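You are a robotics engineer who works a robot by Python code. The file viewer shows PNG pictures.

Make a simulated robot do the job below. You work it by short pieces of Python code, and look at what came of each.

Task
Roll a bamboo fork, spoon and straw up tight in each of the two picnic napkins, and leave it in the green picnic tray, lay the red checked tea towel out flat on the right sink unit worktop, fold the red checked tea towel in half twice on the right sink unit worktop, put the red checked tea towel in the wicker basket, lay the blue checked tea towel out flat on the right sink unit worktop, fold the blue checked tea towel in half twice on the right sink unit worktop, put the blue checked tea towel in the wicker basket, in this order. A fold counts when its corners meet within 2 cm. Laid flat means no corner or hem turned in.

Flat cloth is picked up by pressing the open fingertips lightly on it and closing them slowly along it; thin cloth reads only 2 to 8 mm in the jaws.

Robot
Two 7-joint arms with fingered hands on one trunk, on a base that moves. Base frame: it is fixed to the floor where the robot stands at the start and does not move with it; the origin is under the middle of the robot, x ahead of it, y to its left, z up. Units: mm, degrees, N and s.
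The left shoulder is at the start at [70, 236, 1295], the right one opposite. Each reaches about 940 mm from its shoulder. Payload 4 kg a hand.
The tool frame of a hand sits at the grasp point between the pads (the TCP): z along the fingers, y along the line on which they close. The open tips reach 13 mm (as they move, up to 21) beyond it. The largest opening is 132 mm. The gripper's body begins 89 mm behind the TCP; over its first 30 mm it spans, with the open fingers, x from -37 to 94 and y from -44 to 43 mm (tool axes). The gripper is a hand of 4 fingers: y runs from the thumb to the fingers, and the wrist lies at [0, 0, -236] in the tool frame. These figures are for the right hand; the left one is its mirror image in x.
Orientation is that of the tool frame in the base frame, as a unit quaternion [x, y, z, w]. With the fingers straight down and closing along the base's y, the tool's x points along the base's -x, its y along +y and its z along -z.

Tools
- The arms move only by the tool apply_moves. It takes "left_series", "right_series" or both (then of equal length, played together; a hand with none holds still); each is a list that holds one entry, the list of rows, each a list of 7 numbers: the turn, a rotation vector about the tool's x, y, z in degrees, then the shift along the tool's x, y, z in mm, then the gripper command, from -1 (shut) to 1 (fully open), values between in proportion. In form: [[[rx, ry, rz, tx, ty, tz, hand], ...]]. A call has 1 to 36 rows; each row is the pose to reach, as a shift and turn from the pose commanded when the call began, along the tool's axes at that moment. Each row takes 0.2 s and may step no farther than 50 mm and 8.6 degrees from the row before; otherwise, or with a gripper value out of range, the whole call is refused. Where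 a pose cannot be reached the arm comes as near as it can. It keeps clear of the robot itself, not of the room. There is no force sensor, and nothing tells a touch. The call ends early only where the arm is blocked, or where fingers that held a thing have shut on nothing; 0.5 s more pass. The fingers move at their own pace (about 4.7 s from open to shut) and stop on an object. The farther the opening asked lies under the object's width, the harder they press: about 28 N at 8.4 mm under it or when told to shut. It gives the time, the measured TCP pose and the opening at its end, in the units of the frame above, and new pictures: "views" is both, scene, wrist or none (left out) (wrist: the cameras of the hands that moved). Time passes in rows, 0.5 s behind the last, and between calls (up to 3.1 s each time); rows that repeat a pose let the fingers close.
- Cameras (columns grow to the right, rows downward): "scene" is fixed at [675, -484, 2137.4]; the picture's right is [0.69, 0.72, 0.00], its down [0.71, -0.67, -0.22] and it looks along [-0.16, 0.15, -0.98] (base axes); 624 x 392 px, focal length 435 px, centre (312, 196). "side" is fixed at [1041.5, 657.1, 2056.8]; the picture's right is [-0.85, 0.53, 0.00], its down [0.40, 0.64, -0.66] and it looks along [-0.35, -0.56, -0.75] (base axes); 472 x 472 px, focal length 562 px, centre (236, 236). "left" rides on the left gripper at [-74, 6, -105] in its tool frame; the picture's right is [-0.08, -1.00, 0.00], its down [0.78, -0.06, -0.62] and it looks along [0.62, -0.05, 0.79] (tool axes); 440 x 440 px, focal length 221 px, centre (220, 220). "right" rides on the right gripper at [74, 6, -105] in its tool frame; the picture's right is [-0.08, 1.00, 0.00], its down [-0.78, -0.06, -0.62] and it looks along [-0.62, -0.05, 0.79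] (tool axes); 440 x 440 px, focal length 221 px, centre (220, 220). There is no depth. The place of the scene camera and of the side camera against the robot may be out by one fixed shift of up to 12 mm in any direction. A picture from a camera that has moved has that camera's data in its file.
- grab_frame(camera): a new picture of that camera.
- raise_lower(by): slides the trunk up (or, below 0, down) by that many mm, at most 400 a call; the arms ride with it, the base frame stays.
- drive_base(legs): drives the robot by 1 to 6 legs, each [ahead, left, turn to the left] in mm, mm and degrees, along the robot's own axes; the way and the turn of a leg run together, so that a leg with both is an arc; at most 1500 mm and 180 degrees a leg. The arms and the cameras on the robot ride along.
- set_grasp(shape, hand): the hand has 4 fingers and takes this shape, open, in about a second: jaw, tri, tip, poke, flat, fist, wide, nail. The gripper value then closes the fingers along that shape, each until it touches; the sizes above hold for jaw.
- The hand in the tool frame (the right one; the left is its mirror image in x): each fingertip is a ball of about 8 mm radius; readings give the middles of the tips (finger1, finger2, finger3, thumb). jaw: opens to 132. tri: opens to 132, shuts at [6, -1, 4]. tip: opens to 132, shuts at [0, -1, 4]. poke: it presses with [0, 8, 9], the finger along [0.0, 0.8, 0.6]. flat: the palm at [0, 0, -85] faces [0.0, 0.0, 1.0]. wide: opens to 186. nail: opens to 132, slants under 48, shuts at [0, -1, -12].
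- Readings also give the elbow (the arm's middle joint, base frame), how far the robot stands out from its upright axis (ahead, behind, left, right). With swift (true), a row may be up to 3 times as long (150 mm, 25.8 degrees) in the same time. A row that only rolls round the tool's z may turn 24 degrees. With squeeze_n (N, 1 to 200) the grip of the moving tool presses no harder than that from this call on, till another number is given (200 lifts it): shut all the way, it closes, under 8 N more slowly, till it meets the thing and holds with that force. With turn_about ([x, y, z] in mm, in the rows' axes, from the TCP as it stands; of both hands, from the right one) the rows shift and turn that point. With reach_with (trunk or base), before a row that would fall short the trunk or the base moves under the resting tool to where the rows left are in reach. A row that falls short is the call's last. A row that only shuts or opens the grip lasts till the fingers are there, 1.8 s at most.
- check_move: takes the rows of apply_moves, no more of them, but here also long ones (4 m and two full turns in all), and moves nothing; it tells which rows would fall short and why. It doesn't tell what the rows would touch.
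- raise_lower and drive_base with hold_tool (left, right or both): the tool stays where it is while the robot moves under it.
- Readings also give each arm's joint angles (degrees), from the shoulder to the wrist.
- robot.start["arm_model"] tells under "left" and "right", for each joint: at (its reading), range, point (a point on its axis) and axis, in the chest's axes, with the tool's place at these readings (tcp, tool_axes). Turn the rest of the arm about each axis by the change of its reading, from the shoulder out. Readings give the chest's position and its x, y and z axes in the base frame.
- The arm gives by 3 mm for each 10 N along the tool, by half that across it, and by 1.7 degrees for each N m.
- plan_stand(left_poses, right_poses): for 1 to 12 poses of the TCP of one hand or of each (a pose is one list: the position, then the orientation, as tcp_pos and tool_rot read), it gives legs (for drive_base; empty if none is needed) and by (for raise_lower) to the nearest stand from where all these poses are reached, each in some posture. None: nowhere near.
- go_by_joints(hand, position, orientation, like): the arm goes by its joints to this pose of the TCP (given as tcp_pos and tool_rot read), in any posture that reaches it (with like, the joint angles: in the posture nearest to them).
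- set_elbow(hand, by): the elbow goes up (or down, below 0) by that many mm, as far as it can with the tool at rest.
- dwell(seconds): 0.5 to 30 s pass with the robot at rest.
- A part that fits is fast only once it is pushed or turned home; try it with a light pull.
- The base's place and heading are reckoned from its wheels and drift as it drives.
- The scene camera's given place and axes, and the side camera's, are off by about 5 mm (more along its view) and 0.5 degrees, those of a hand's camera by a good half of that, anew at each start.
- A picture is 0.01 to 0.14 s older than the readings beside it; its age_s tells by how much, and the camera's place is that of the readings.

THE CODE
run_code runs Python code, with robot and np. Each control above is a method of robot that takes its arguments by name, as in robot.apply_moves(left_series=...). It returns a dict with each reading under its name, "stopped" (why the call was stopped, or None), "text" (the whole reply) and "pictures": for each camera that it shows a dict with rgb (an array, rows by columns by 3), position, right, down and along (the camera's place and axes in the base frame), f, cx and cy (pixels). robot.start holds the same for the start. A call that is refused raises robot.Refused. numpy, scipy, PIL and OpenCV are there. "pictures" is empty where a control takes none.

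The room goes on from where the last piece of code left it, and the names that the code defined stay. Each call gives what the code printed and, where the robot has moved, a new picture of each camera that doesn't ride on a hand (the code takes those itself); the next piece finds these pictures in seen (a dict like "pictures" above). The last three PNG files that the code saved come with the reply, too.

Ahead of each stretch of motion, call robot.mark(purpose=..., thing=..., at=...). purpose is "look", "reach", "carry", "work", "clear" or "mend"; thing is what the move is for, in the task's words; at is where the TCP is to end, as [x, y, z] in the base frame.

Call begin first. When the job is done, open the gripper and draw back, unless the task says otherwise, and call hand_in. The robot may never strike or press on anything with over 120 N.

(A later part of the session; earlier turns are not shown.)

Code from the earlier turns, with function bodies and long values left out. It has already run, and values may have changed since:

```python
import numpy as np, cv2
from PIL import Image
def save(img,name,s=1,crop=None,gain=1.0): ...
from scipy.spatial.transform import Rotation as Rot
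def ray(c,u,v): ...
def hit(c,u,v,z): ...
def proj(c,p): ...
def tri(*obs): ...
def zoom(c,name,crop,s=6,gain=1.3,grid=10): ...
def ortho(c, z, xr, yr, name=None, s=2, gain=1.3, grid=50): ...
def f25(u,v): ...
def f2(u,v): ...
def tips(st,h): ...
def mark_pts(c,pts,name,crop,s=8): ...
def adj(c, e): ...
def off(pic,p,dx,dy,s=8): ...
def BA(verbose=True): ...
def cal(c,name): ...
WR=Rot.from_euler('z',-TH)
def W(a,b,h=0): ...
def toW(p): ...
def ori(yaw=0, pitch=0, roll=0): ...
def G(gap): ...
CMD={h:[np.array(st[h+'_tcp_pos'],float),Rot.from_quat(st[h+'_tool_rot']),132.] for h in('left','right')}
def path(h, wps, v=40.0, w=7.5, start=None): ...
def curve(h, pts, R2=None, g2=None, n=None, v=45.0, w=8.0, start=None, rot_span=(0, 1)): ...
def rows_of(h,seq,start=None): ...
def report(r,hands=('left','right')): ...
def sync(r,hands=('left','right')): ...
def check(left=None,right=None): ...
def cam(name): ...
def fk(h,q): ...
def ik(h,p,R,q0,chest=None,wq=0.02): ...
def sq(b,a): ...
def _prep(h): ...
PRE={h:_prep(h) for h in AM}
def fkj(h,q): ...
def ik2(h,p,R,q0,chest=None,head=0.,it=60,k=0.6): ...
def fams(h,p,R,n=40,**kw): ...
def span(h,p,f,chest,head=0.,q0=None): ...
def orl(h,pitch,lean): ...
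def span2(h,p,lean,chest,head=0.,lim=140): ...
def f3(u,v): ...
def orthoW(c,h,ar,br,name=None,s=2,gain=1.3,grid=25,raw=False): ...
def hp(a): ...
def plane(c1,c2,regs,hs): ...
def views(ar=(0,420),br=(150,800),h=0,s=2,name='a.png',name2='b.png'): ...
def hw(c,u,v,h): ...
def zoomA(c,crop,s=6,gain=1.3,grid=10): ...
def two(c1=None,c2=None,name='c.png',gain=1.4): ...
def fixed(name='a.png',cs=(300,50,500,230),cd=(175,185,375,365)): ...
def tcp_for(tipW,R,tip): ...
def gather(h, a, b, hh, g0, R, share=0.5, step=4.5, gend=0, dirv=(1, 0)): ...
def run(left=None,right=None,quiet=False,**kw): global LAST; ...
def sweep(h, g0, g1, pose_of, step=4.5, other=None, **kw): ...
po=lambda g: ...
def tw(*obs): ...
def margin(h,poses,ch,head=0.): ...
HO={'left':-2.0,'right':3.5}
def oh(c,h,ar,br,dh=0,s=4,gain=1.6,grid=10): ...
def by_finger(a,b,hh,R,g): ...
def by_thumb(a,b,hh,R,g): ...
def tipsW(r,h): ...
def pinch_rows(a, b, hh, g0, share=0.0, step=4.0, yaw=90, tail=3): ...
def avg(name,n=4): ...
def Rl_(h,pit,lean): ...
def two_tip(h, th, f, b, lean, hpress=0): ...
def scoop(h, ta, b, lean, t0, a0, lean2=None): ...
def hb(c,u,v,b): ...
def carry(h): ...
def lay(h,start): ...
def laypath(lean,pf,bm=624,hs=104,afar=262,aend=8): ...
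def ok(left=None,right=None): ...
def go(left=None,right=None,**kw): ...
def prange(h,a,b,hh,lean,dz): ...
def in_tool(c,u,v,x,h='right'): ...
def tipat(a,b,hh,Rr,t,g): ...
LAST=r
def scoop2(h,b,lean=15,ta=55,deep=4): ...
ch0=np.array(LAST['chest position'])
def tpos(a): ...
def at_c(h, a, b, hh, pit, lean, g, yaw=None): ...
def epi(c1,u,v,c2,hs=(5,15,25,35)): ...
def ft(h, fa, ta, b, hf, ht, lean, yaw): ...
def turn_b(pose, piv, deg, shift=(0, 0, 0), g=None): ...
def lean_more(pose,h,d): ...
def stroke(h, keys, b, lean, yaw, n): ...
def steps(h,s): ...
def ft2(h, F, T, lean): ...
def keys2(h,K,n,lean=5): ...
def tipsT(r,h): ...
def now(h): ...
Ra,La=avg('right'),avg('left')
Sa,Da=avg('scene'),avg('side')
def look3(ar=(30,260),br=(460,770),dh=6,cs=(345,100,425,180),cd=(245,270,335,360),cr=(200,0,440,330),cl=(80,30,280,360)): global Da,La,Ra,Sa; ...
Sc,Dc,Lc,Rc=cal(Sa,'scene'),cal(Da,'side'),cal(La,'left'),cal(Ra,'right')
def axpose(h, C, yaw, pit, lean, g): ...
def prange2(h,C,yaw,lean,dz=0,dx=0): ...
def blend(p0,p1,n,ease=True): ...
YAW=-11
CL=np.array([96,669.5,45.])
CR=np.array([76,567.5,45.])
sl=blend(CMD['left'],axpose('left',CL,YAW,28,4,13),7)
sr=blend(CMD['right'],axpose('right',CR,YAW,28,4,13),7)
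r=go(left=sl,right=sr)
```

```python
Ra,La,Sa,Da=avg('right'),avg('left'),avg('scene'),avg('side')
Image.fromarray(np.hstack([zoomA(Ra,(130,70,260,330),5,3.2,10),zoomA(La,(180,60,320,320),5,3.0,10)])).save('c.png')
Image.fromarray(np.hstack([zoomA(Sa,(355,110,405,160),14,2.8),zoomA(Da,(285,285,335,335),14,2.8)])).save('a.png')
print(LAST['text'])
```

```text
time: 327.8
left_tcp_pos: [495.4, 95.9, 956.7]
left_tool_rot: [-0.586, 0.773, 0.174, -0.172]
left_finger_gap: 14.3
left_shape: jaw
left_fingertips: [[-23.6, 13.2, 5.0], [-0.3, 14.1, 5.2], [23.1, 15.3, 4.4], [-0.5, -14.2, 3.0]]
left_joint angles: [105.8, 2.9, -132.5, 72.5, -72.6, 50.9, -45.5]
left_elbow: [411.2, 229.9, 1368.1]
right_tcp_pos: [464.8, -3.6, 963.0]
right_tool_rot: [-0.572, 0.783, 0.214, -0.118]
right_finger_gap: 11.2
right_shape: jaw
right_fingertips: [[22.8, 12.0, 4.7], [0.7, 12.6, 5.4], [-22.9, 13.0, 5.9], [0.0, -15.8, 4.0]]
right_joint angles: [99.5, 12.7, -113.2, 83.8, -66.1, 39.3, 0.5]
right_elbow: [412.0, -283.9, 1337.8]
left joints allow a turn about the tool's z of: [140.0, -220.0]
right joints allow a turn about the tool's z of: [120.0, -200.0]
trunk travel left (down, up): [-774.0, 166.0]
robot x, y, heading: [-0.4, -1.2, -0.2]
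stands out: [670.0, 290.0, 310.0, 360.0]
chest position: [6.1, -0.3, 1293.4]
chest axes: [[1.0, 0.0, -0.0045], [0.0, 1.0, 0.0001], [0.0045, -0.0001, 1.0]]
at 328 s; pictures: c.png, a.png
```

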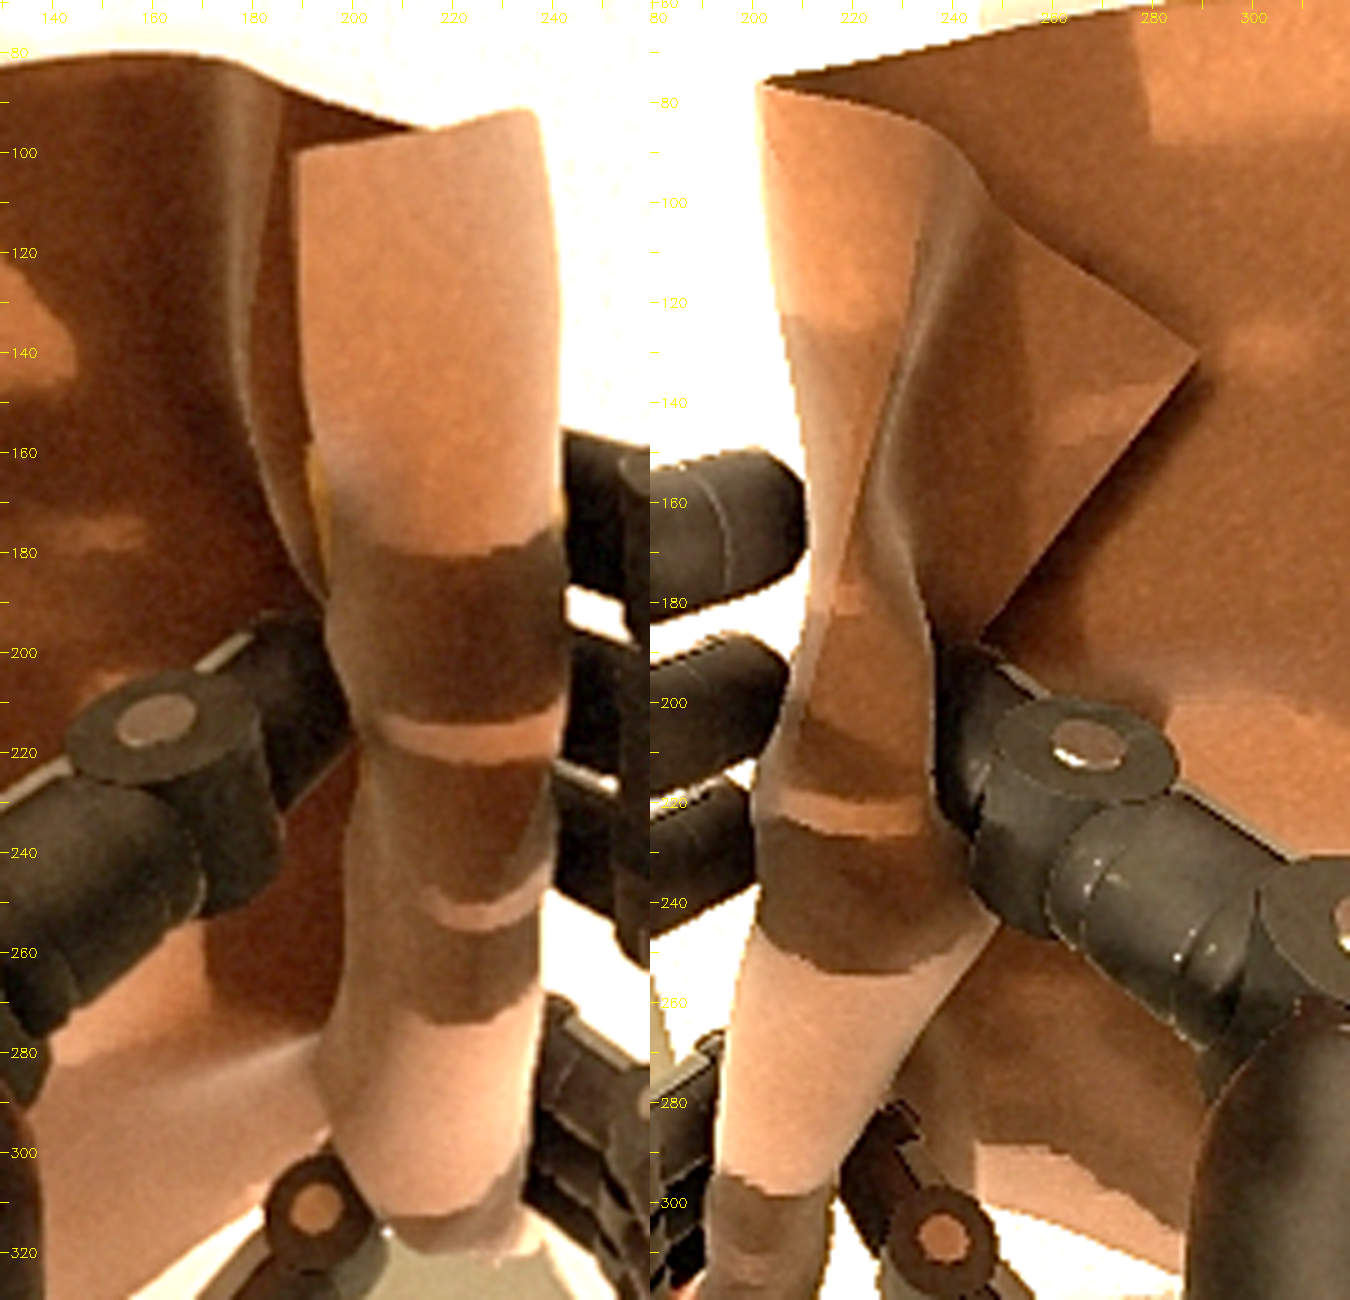

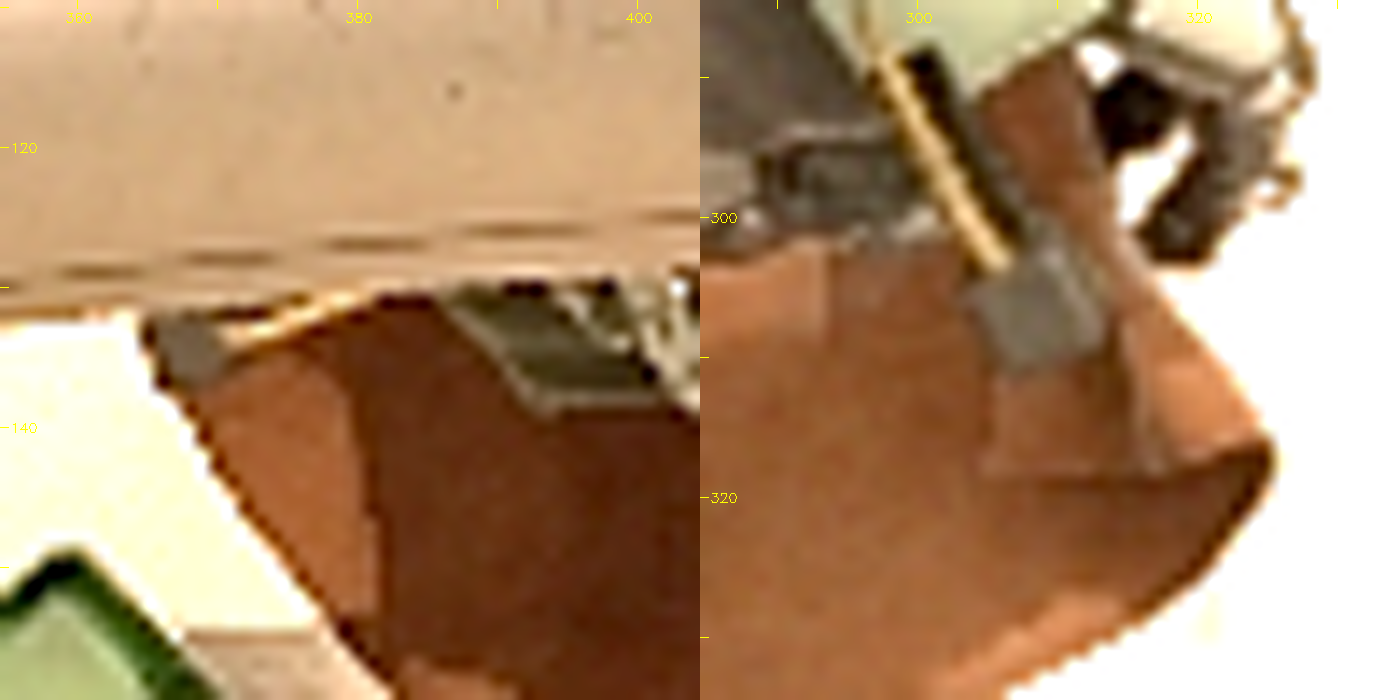

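```python
p,Rr,g=CMD['right']
r=go(right=[(p,Rr,2.)]*2,squeeze_n=8)
if r:
    print(tipsT(r,'left'),tipsT(r,'right'))
    Ra,La=avg('right'),avg('left')
    Image.fromarray(np.hstack([zoomA(Ra,(130,70,260,330),4,3.2,10),zoomA(La,(180,60,320,320),4,3.0,10)])).save('c.png')
```

```text
right W [ 77.5 567.5  53.5] err [0.4 0.6 0.6] rot err [-0.   0.1 -0. ] gap 8.8 jaw
   tips [[22.7, 10.1, 4.7], [-0.2, 10.1, 3.6], [-23.1, 10.0, 3.8], [-0.9, -9.5, 2.0]] tip h [52.7 55.1 56.2 47.3]
   q [99.6, 12.6, -113.2, 83.7, -66.1, 39.4, 0.5] elbow [412.9, -283.1, 1338.9]
t 329.3 chest [6.0, -0.2, 1293.4] stopped None
[[ 86.4 694.5  51.3]
 [ 83.7 671.5  51.4]
 [ 78.8 649.2  54.4]
 [108.8 666.5  40.4]] [[ 61.7 547.9  49.2]
 [ 67.2 570.   51.6]
 [ 72.3 592.3  52.7]
 [ 85.1 567.1  43.8]]
at 330 s; pictures: scene, side, c.png
```

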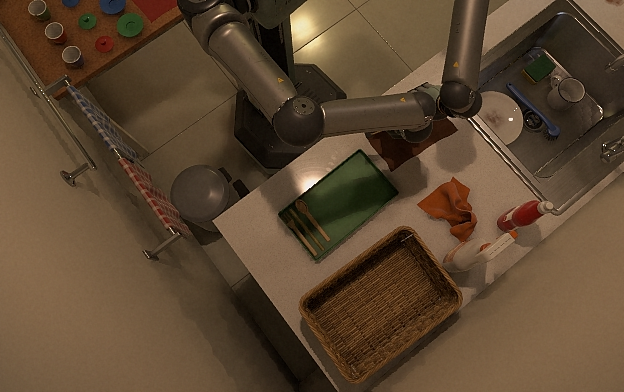

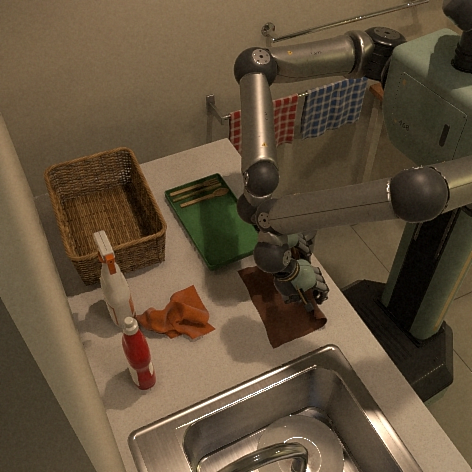

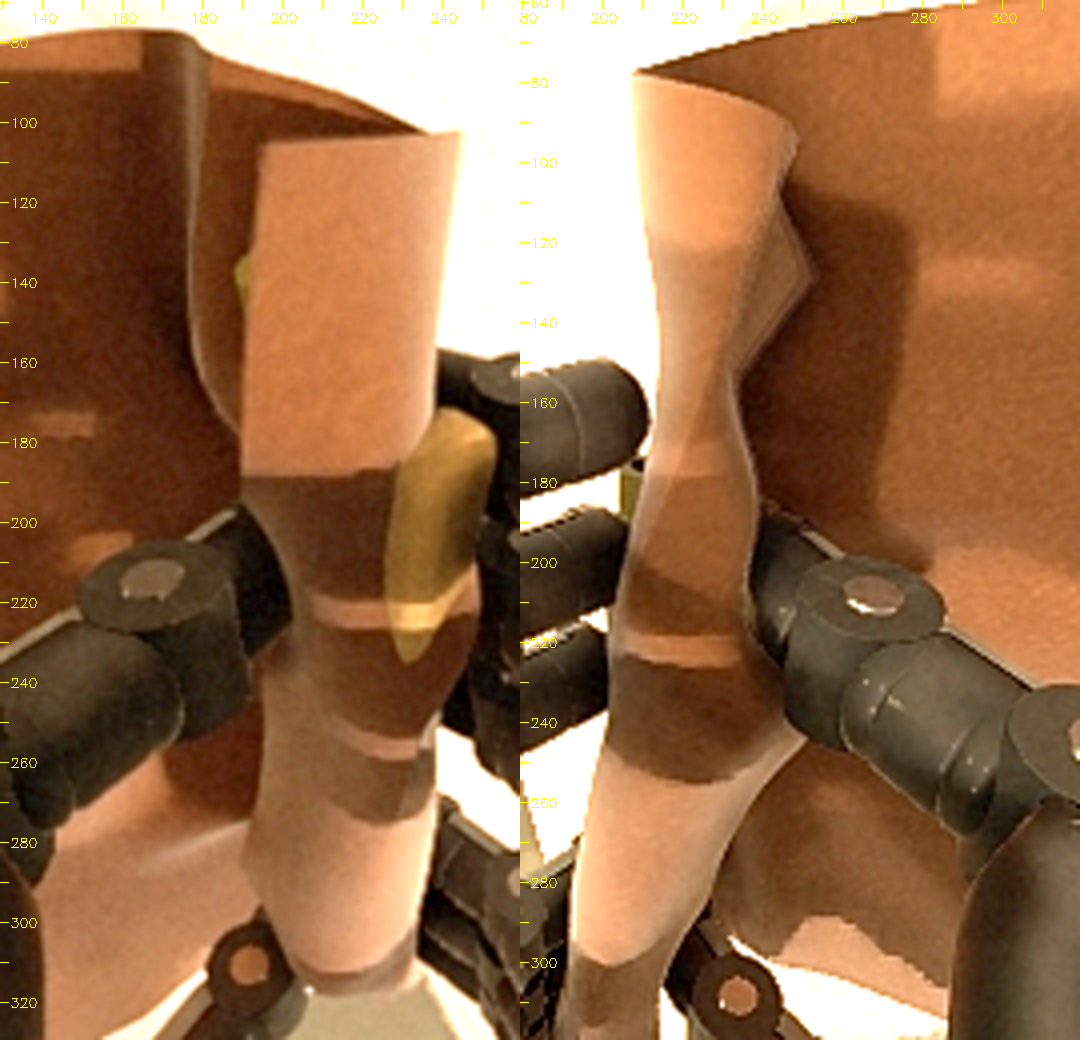

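```python
Sa,Da=avg('scene'),avg('side')
Image.fromarray(np.hstack([zoomA(Ra,(170,110,280,260),7,3.0,10),zoomA(La,(170,130,280,280),7,3.5,10)])).save('c.png')
Image.fromarray(np.hstack([zoomA(Da,(290,230,340,330),10,2.8),zoomA(Sa,(360,70,460,170),10,2.5)])).save('a.png')
Lc,Rc=cal(La,'left'),cal(Ra,'right')
for H in(40,50,60,70): print(H,hw(Rc,243,176,H+3.5),hw(Rc,232,232,H+3.5),hw(Rc,190,137,H+3.5),hw(Lc,208,176,H-2))
```

```text
40 [ 51.2 565.6  43.5] [ 69.9 607.6  43.5] [ 74.9 527.5  43.5] [ 87.4 682.2  38. ]
50 [ 56.  557.4  53.5] [ 73.  595.4  53.5] [ 77.4 522.9  53.5] [ 94.1 687.9  48. ]
60 [ 60.9 549.1  63.5] [ 76.  583.1  63.5] [ 80.  518.4  63.5] [100.8 693.5  58. ]
70 [ 65.7 540.9  73.5] [ 79.1 570.8  73.5] [ 82.6 513.8  73.5] [107.5 699.2  68. ]
at 330 s; pictures: c.png, a.png
```

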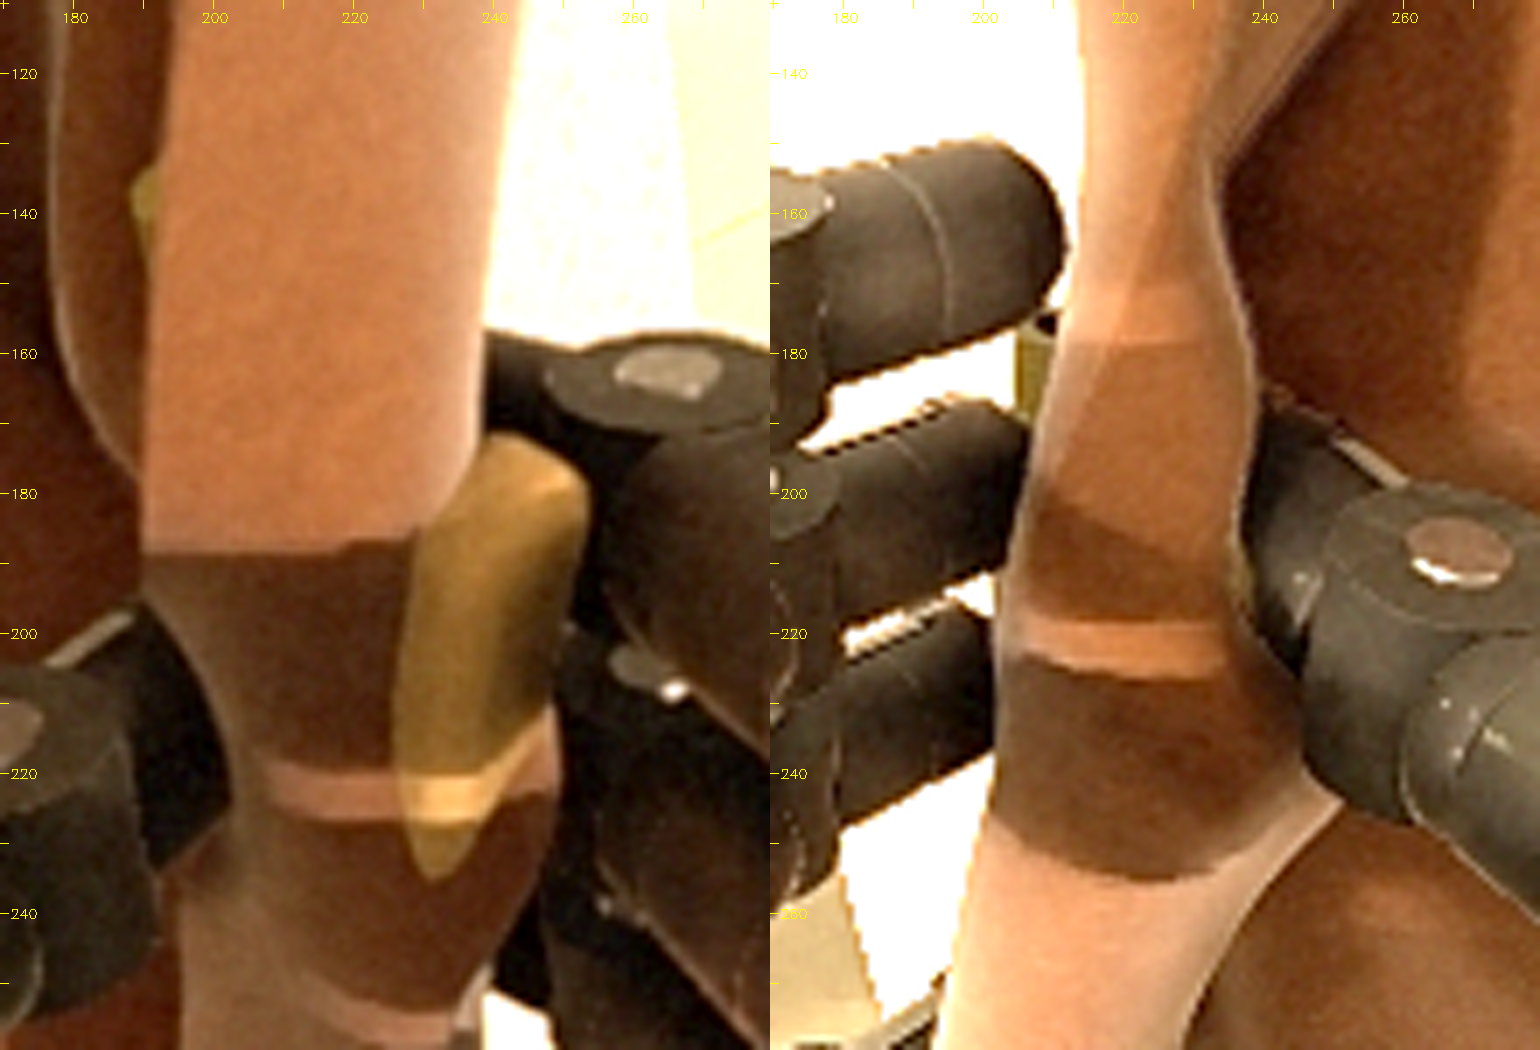

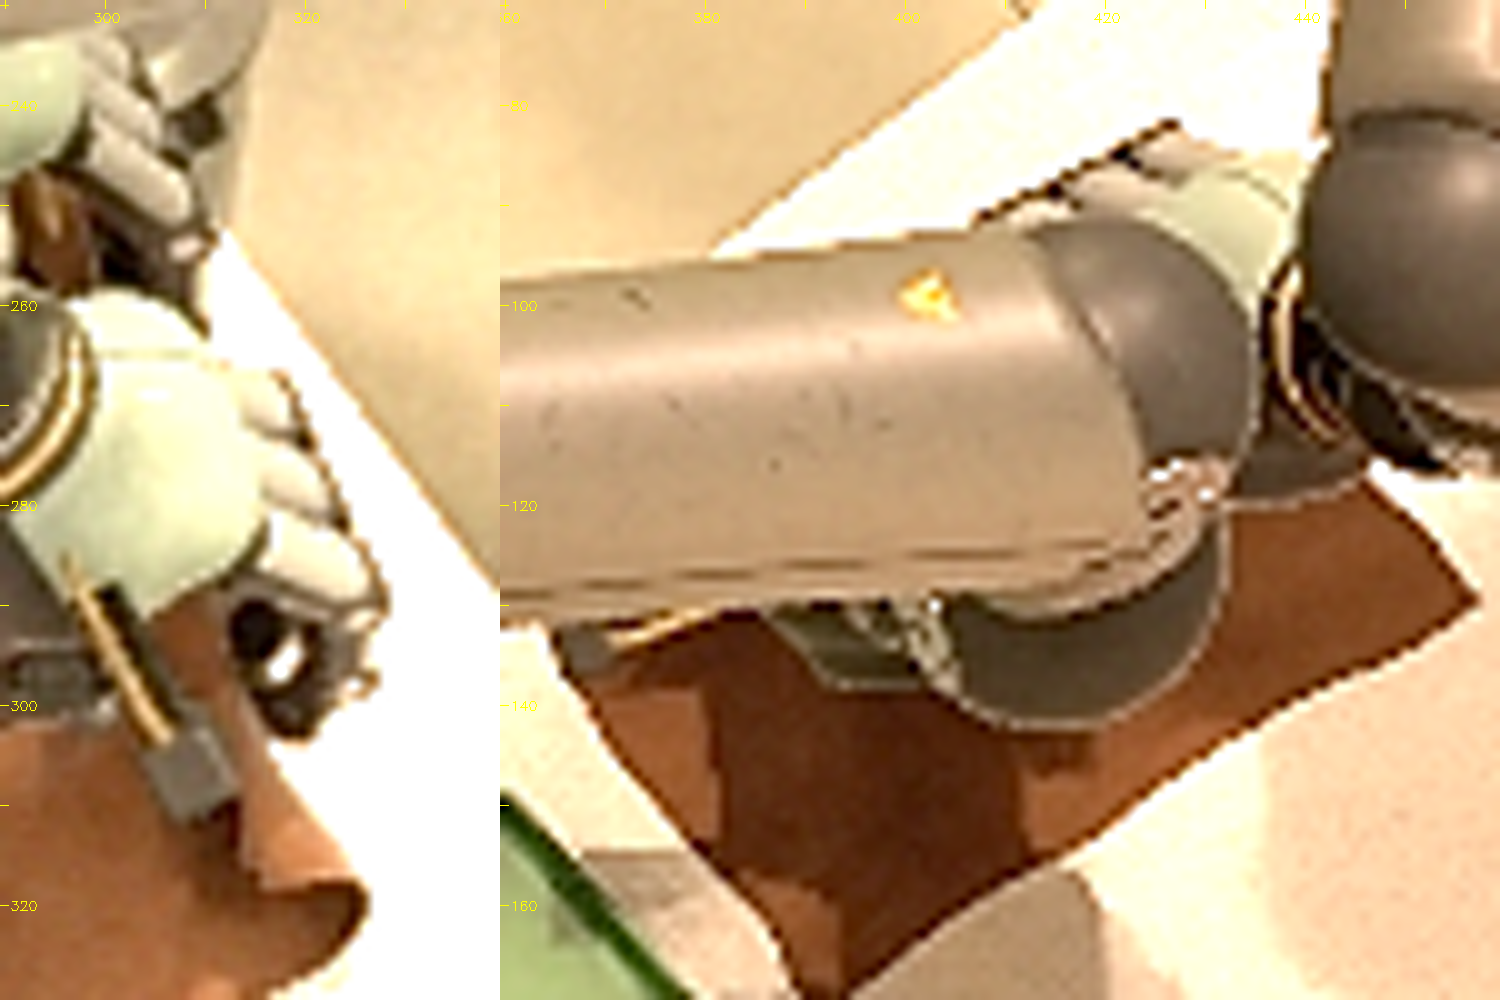

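```python
sl=blend(CMD['left'],axpose('left',(78,673,21),YAW,32,4,13),7); sr=blend(CMD['right'],axpose('right',(60,571,23),YAW,46,4,2),7)
sr=sr[:4]+[(p,Rr,14.) for p,Rr,g in sr[4:]]
r=go(left=sl,right=sr,squeeze_n=4)
if r:
    print(tipsT(r,'left'),tipsT(r,'right'))
    R,L=two(gain=1.8); S,D=fixed(cs=(330,60,480,210), cd=(220,220,370,370))
```

```text
left W [ 79.7 672.8  23.2] err [ 0.1 -0.2 -0.1] rot err [-0.1  0.2  0. ] gap 11.4 jaw
   tips [[-22.2, 12.4, 5.0], [0.2, 13.4, 5.1], [23.6, 14.4, 5.2], [0.4, -14.2, 3.6]] tip h [24.2 26.  27.9 12.6]
   q [105.6, 0.0, -140.2, 73.8, -64.1, 56.5, -41.1] elbow [411.0, 215.0, 1364.0]
right W [ 63.1 570.6  29.6] err [ 0.6  0.4 -0.7] rot err [ 0.2  0.1 -0.1] gap 14.1 jaw
   tips [[23.0, 15.5, 5.3], [-0.3, 14.8, 4.9], [-22.7, 15.5, 5.0], [0.4, -16.9, 3.7]] tip h [35.9 36.8 38.3 14.9]
   q [93.7, 4.8, -122.0, 65.6, -68.0, 61.5, -12.0] elbow [419.0, -238.0, 1300.1]
t 333.1 chest [6.0, -0.2, 1293.7] stopped None
[[ 70.1 696.8  26.2]
 [ 65.8 674.9  28. ]
 [ 61.3 652.   29.9]
 [ 89.5 670.2  14.6]] [[ 43.3 551.4  32.4]
 [ 49.6 573.8  33.3]
 [ 54.4 595.7  34.8]
 [ 72.  568.7  11.4]]
at 333 s; pictures: scene, side, c.png, a.png
```

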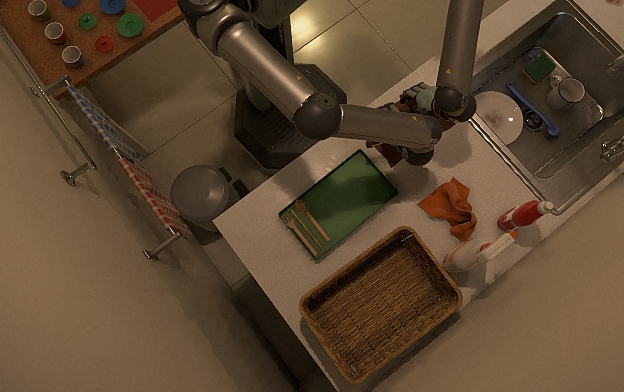

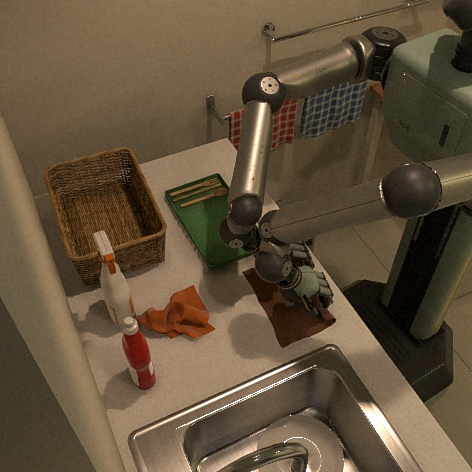

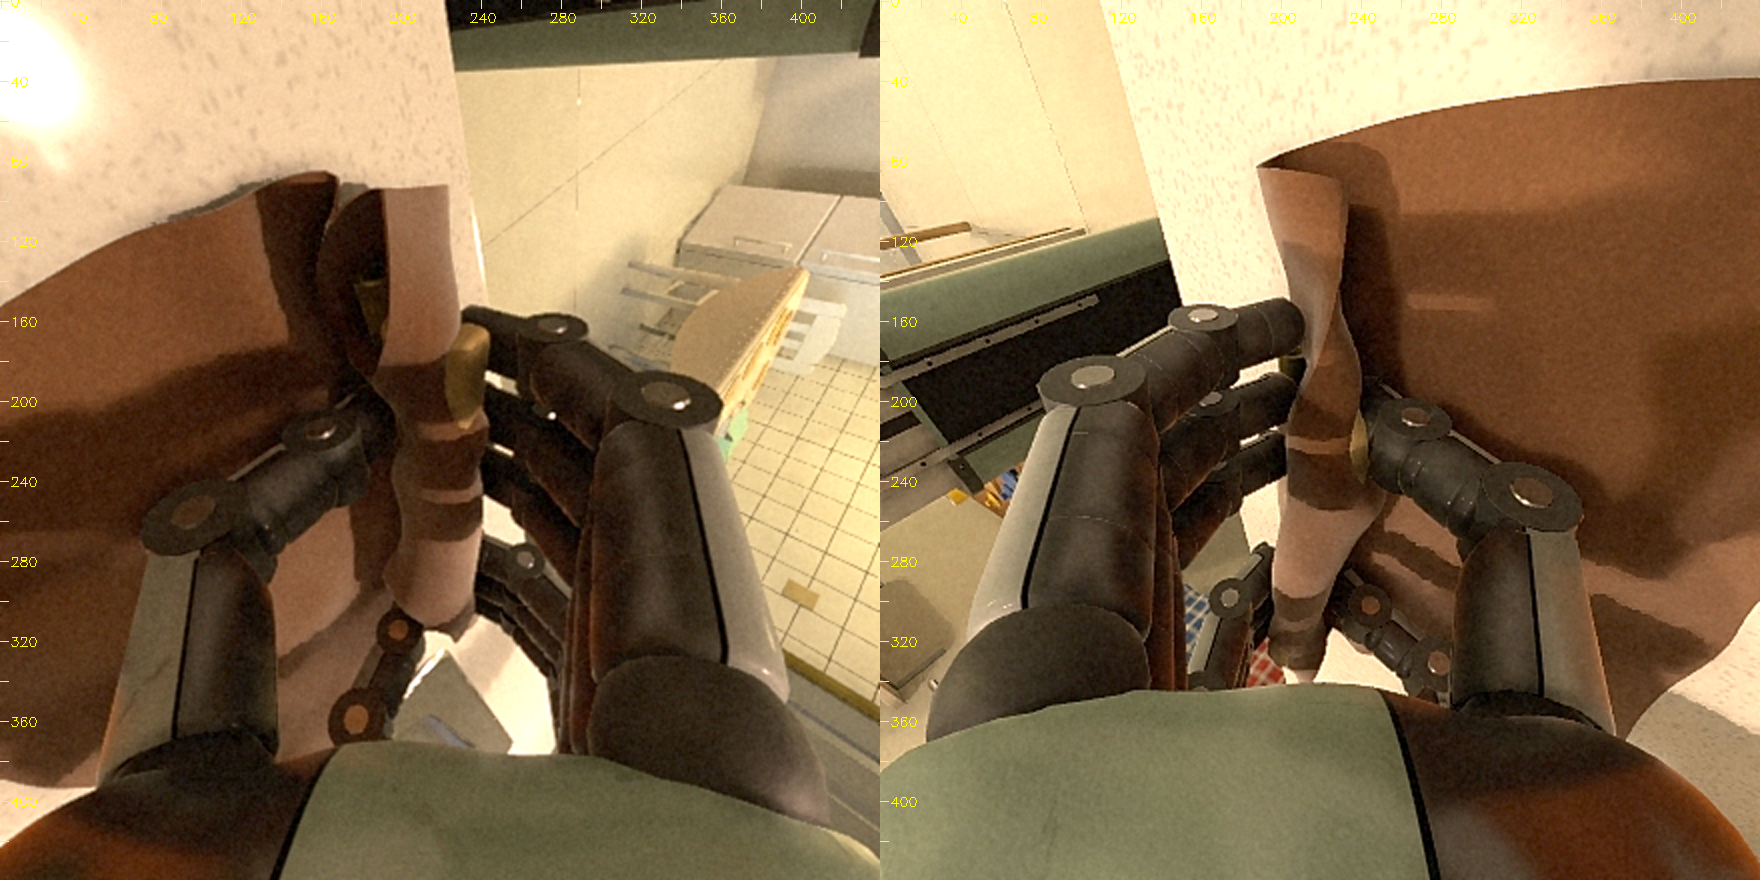

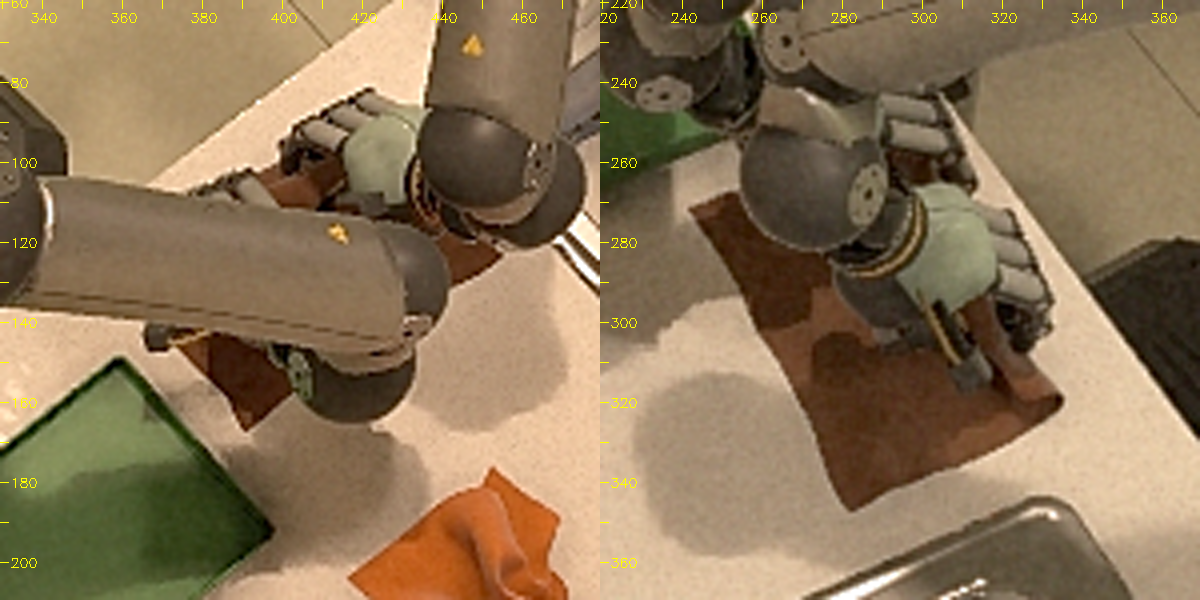

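```python
nl,nr=now('left'),now('right'); print(np.round(nl,1),np.round(nr,1))
kl=[nl,(70,674,30,103,668,12.5),(78,672.5,29,122,664,13),(86,671,27,138,661,14),(90,670,25,148,659,15)]
kr=[nr,(52,573,34,87,566.5,8),(59,571.5,32,104,563,7.5),(67,570,29,118,560.5,8),(73,569,26,130,558,14)]
sl=keys2('left',kl,10,4); sr=keys2('right',kr,10,4)
print(steps('left',sl)); print(steps('right',sr))
r=go(left=sl,right=sr)
if r:
    print(tipsT(r,'left'),tipsT(r,'right'))
    look3(ar=(0,230),cr=(100,0,380,330),cl=(100,30,340,360),cs=(345,90,425,180),cd=(250,260,345,360),dh=10)
```

```text
[ 64.8 675.5  28.8  91.2 670.5  13.2] [ 48.7 573.2  34.2  71.3 568.8  11.8]
[(3, 0.7, 16), (4, 1.5, 18), (4, 2.6, 22), (5, 3.6, 26), (5, 3.1, 30), (5, 2.5, 33), (5, 2.4, 35), (4, 2.0, 38), (3, 1.7, 40), (2, 1.6, 42)]
[(3, 4.1, 19), (4, 3.1, 24), (4, 3.4, 28), (5, 3.4, 31), (5, 2.9, 34), (4, 2.5, 36), (4, 2.4, 37), (4, 2.7, 39), (3, 4.1, 40), (3, 4.8, 41)]
left W [119.2 664.2  22.8] err [ 0.3 -0.7  0.2] rot err [-0.   0.2 -0. ] gap 41.8 jaw
   tips [[-22.3, 28.6, 5.5], [-0.1, 29.0, 5.7], [22.9, 29.3, 5.3], [0.3, -29.1, 2.9]] tip h [21.1 22.5 24.6 14.6]
   q [107.5, 13.5, -127.6, 89.5, -58.8, 28.2, -31.4] elbow [403.9, 291.8, 1380.1]
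right W [101.8 563.1  27.9] err [ 0.3 -0.1 -0.2] rot err [ 0.  -0.1 -0. ] gap 40.9 jaw
   tips [[22.6, 27.3, 4.6], [0.2, 28.0, 5.6], [-23.2, 28.6, 5.4], [0.1, -32.8, 4.1]] tip h [27.8 28.5 30.5 16.8]
   q [101.3, 13.3, -115.2, 91.9, -61.5, 22.1, 6.9] elbow [411.0, -287.1, 1349.1]
t 336.0 chest [5.5, -0.4, 1294.5] stopped None
[[ 94.3 691.1  23.1]
 [ 90.1 669.4  24.5]
 [ 85.9 646.9  26.6]
 [146.7 658.4  16.6]] [[ 70.1 546.6  24.3]
 [ 73.8 568.7  25. ]
 [ 78.  591.7  27. ]
 [132.4 557.4  13.3]]
at 336 s; pictures: scene, side, c.png, b.png, a.png
```

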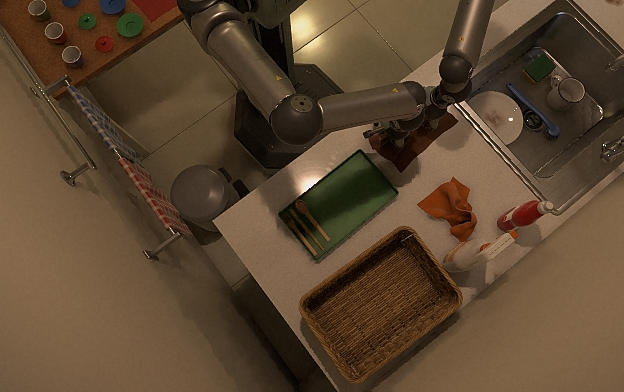

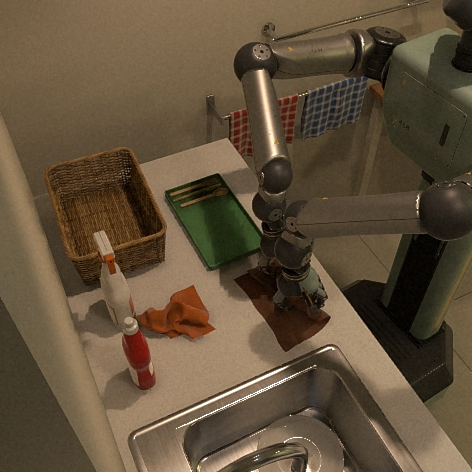

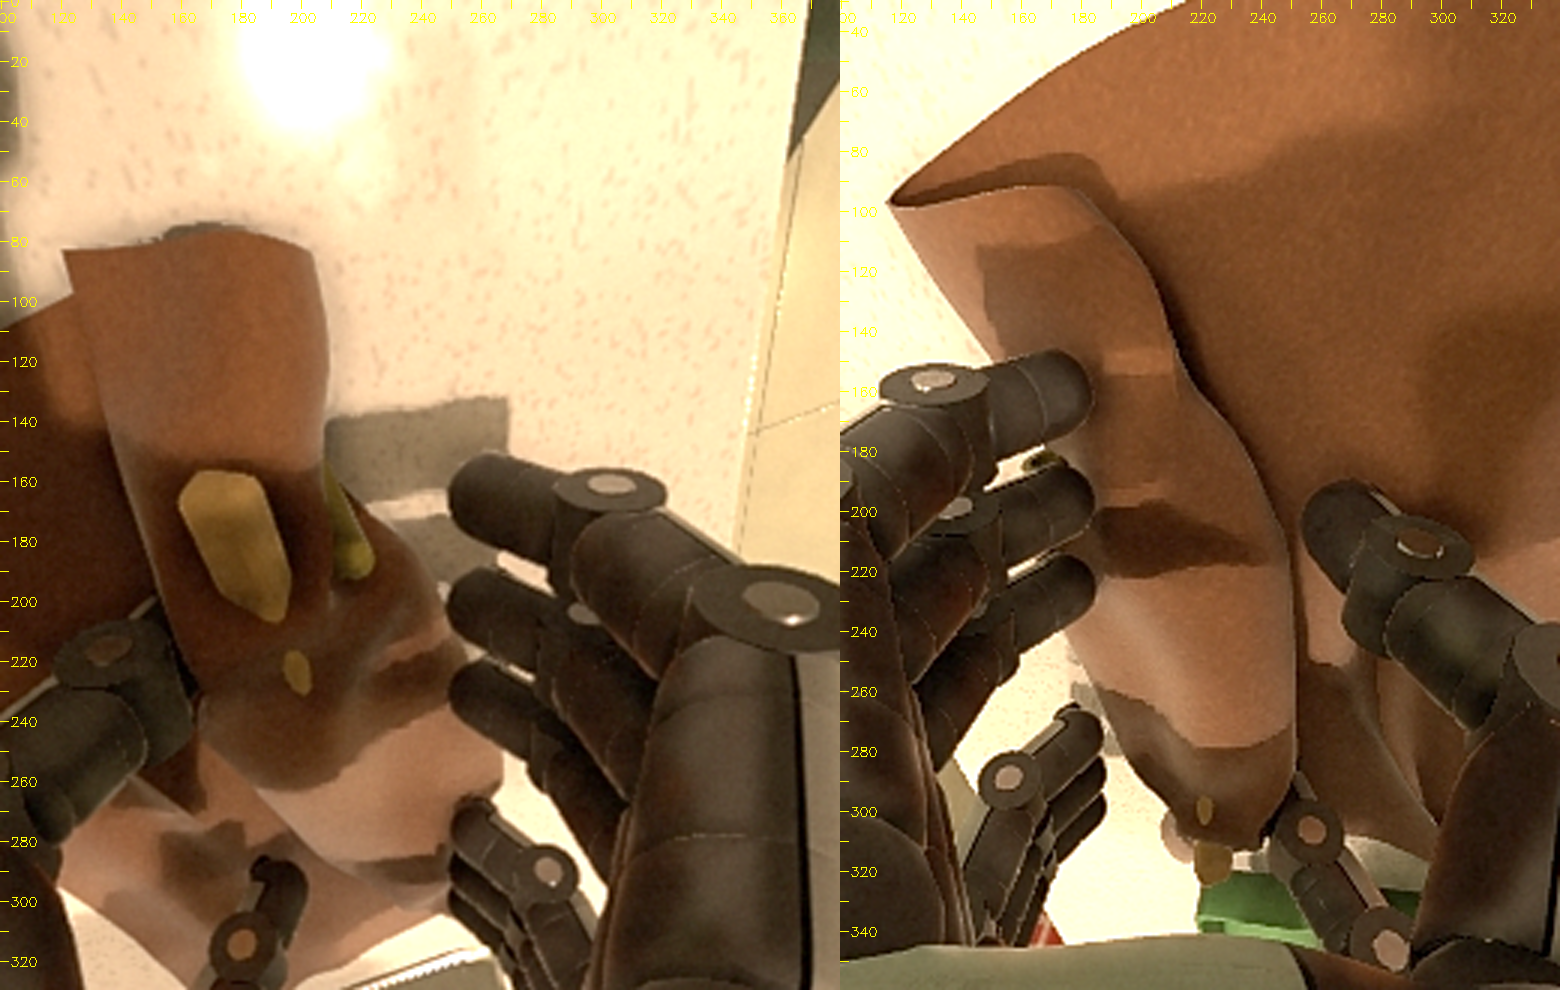

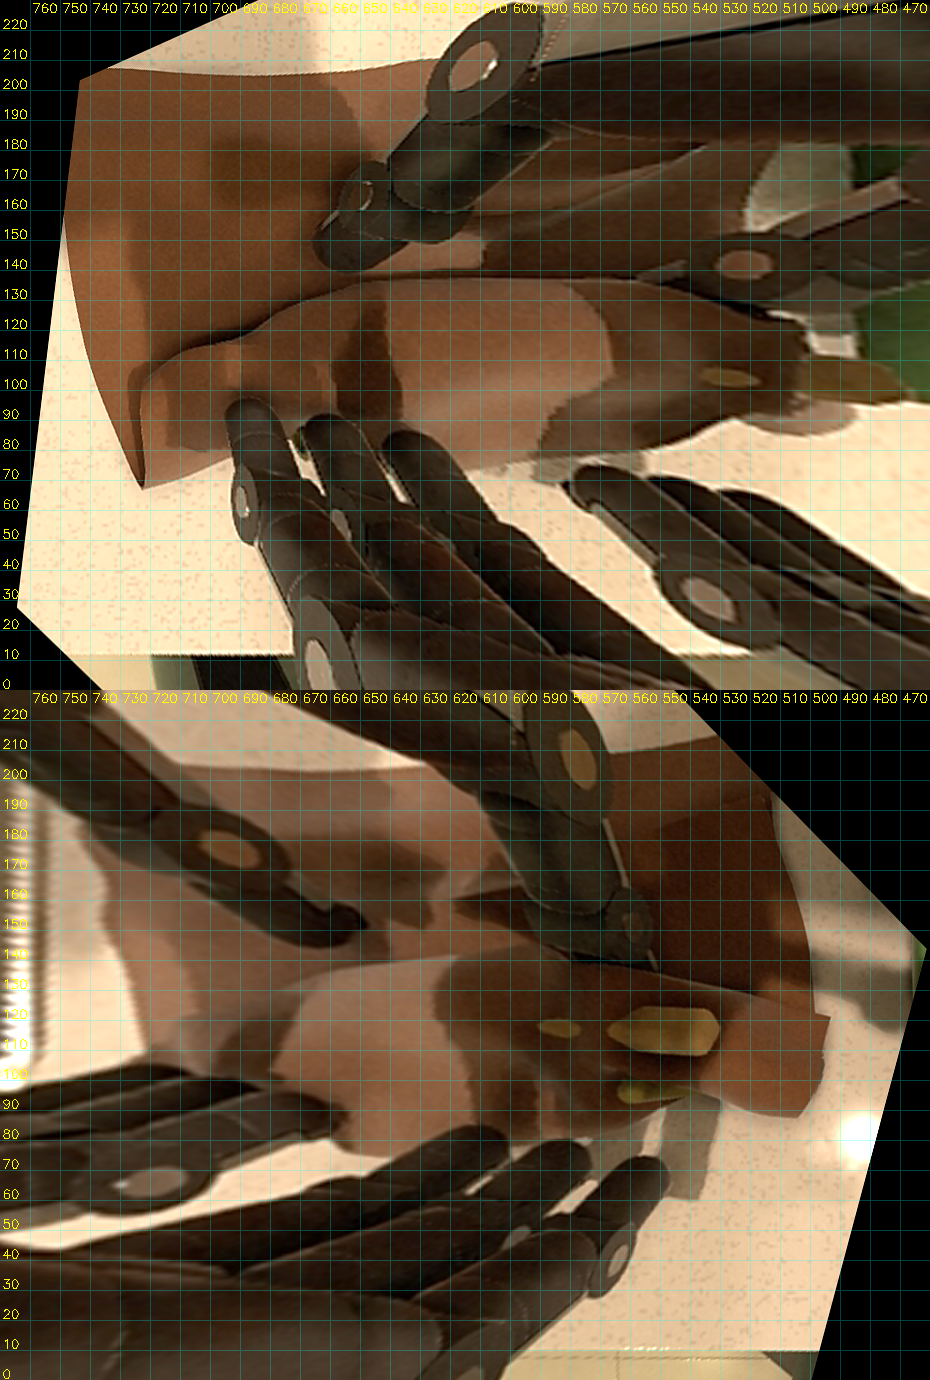

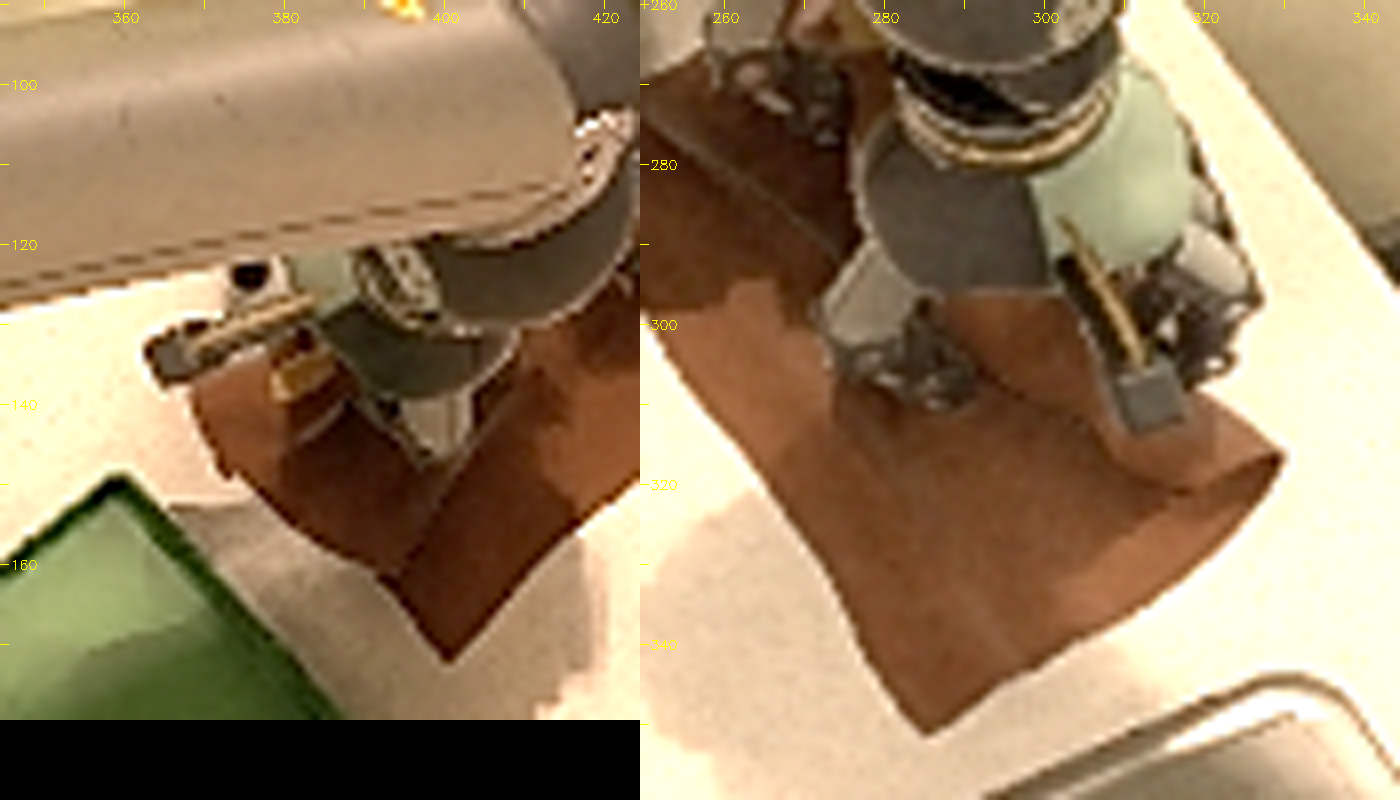

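```python
nl,nr=now('left'),now('right')
kl=[nl,(74,670,29,148,664,16),(62,670,20,146,668,15),(63,670,10.5,143,668,14),(75,670,10.5,133,668,13),(86,670,10.5,124,668,13)]
kr=[nr,(70,568,22,146,560,15),(69,567,14,153,563,22),(72,567,10.5,150,565,22),(82,567,10.5,140,565,19),(92,567,11,130,565,16)]
sl=keys2('left',kl,18,4); sr=keys2('right',kr,18,4)
print(steps('left',sl)); print(steps('right',sr))
robot.mark(purpose='work',thing='brown picnic napkin',at=[float(x) for x in W(108,618,14)])
r=go(left=sl,right=sr,squeeze_n=4)
if r:
    print(tipsT(r,'left'),tipsT(r,'right'))
    look3(ar=(0,230),cr=(100,0,380,330),cl=(100,30,340,360),cs=(345,90,425,180),cd=(250,260,345,360),dh=15)
```

```text
[(3, 2.3, 47), (3, 1.7, 51), (2, 1.5, 55), (2, 1.4, 59), (3, 2.1, 62), (3, 2.4, 65), (2, 2.1, 66), (2, 1.8, 65), (2, 2.2, 65), (2, 1.7, 63), (1, 0.4, 62), (0, 0.2, 57), (0, 0.2, 50), (0, 0.2, 43), (0, 0.2, 37), (0, 0.3, 31), (0, 0.4, 25), (0, 0.5, 20)]
[(2, 2.6, 47), (2, 2.4, 53), (2, 2.1, 57), (1, 2.2, 60), (1, 3.6, 63), (1, 3.8, 65), (1, 2.6, 66), (1, 1.1, 66), (1, 1.1, 65), (1, 0.9, 63), (0, 0.4, 60), (0, 0.1, 56), (0, 0.2, 50), (1, 0.3, 43), (0, 0.2, 37), (0, 0.4, 32), (0, 0.5, 26), (0, 0.7, 20)]
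STOPPED/SHORT: stopped in row 18 (left hand): the held thing left the tool; the commanded pose is now the measured one | stopped in row 18 (left hand): the held thing left the tool; the commanded pose is now the measured one
left W [103.9 669.8  14.3] err [0. 0. 0.] rot err [0. 0. 0.] gap 33.2 jaw
   tips [[-22.4, 25.2, 5.0], [0.5, 24.6, 5.1], [23.2, 23.6, 5.2], [-0.2, -24.0, 3.4]] tip h [ 6.9  8.4  9.8 11.8]
   q [107.7, 22.9, -124.6, 106.4, -54.8, 7.2, -17.2] elbow [390.2, 346.9, 1377.0]
right W [109.8 565.9  21.7] err [0. 0. 0.] rot err [0. 0. 0.] gap 25.3 jaw
   tips [[23.7, 19.0, 4.6], [0.6, 19.5, 5.2], [-22.7, 21.1, 4.5], [0.0, -21.3, 2.6]] tip h [13.4 14.4 16.6 21.5]
   q [105.1, 11.1, -118.0, 103.9, -59.3, 1.5, 9.9] elbow [407.9, -274.9, 1368.8]
t 340.7 chest [4.8, 0.3, 1293.2] stopped stopped in row 18 (left hand): the held thing left the tool; the commanded pose is now the measured one
[[ 80.  692.9   8.9]
 [ 79.5 670.1  10.4]
 [ 79.4 647.4  11.8]
 [128.  668.6  13.8]] [[ 90.5 543.5   9.9]
 [ 91.  566.6  10.9]
 [ 90.2 589.9  13.1]
 [131.2 565.1  18. ]]
at 342 s; pictures: scene, side, c.png, b.png, a.png
```

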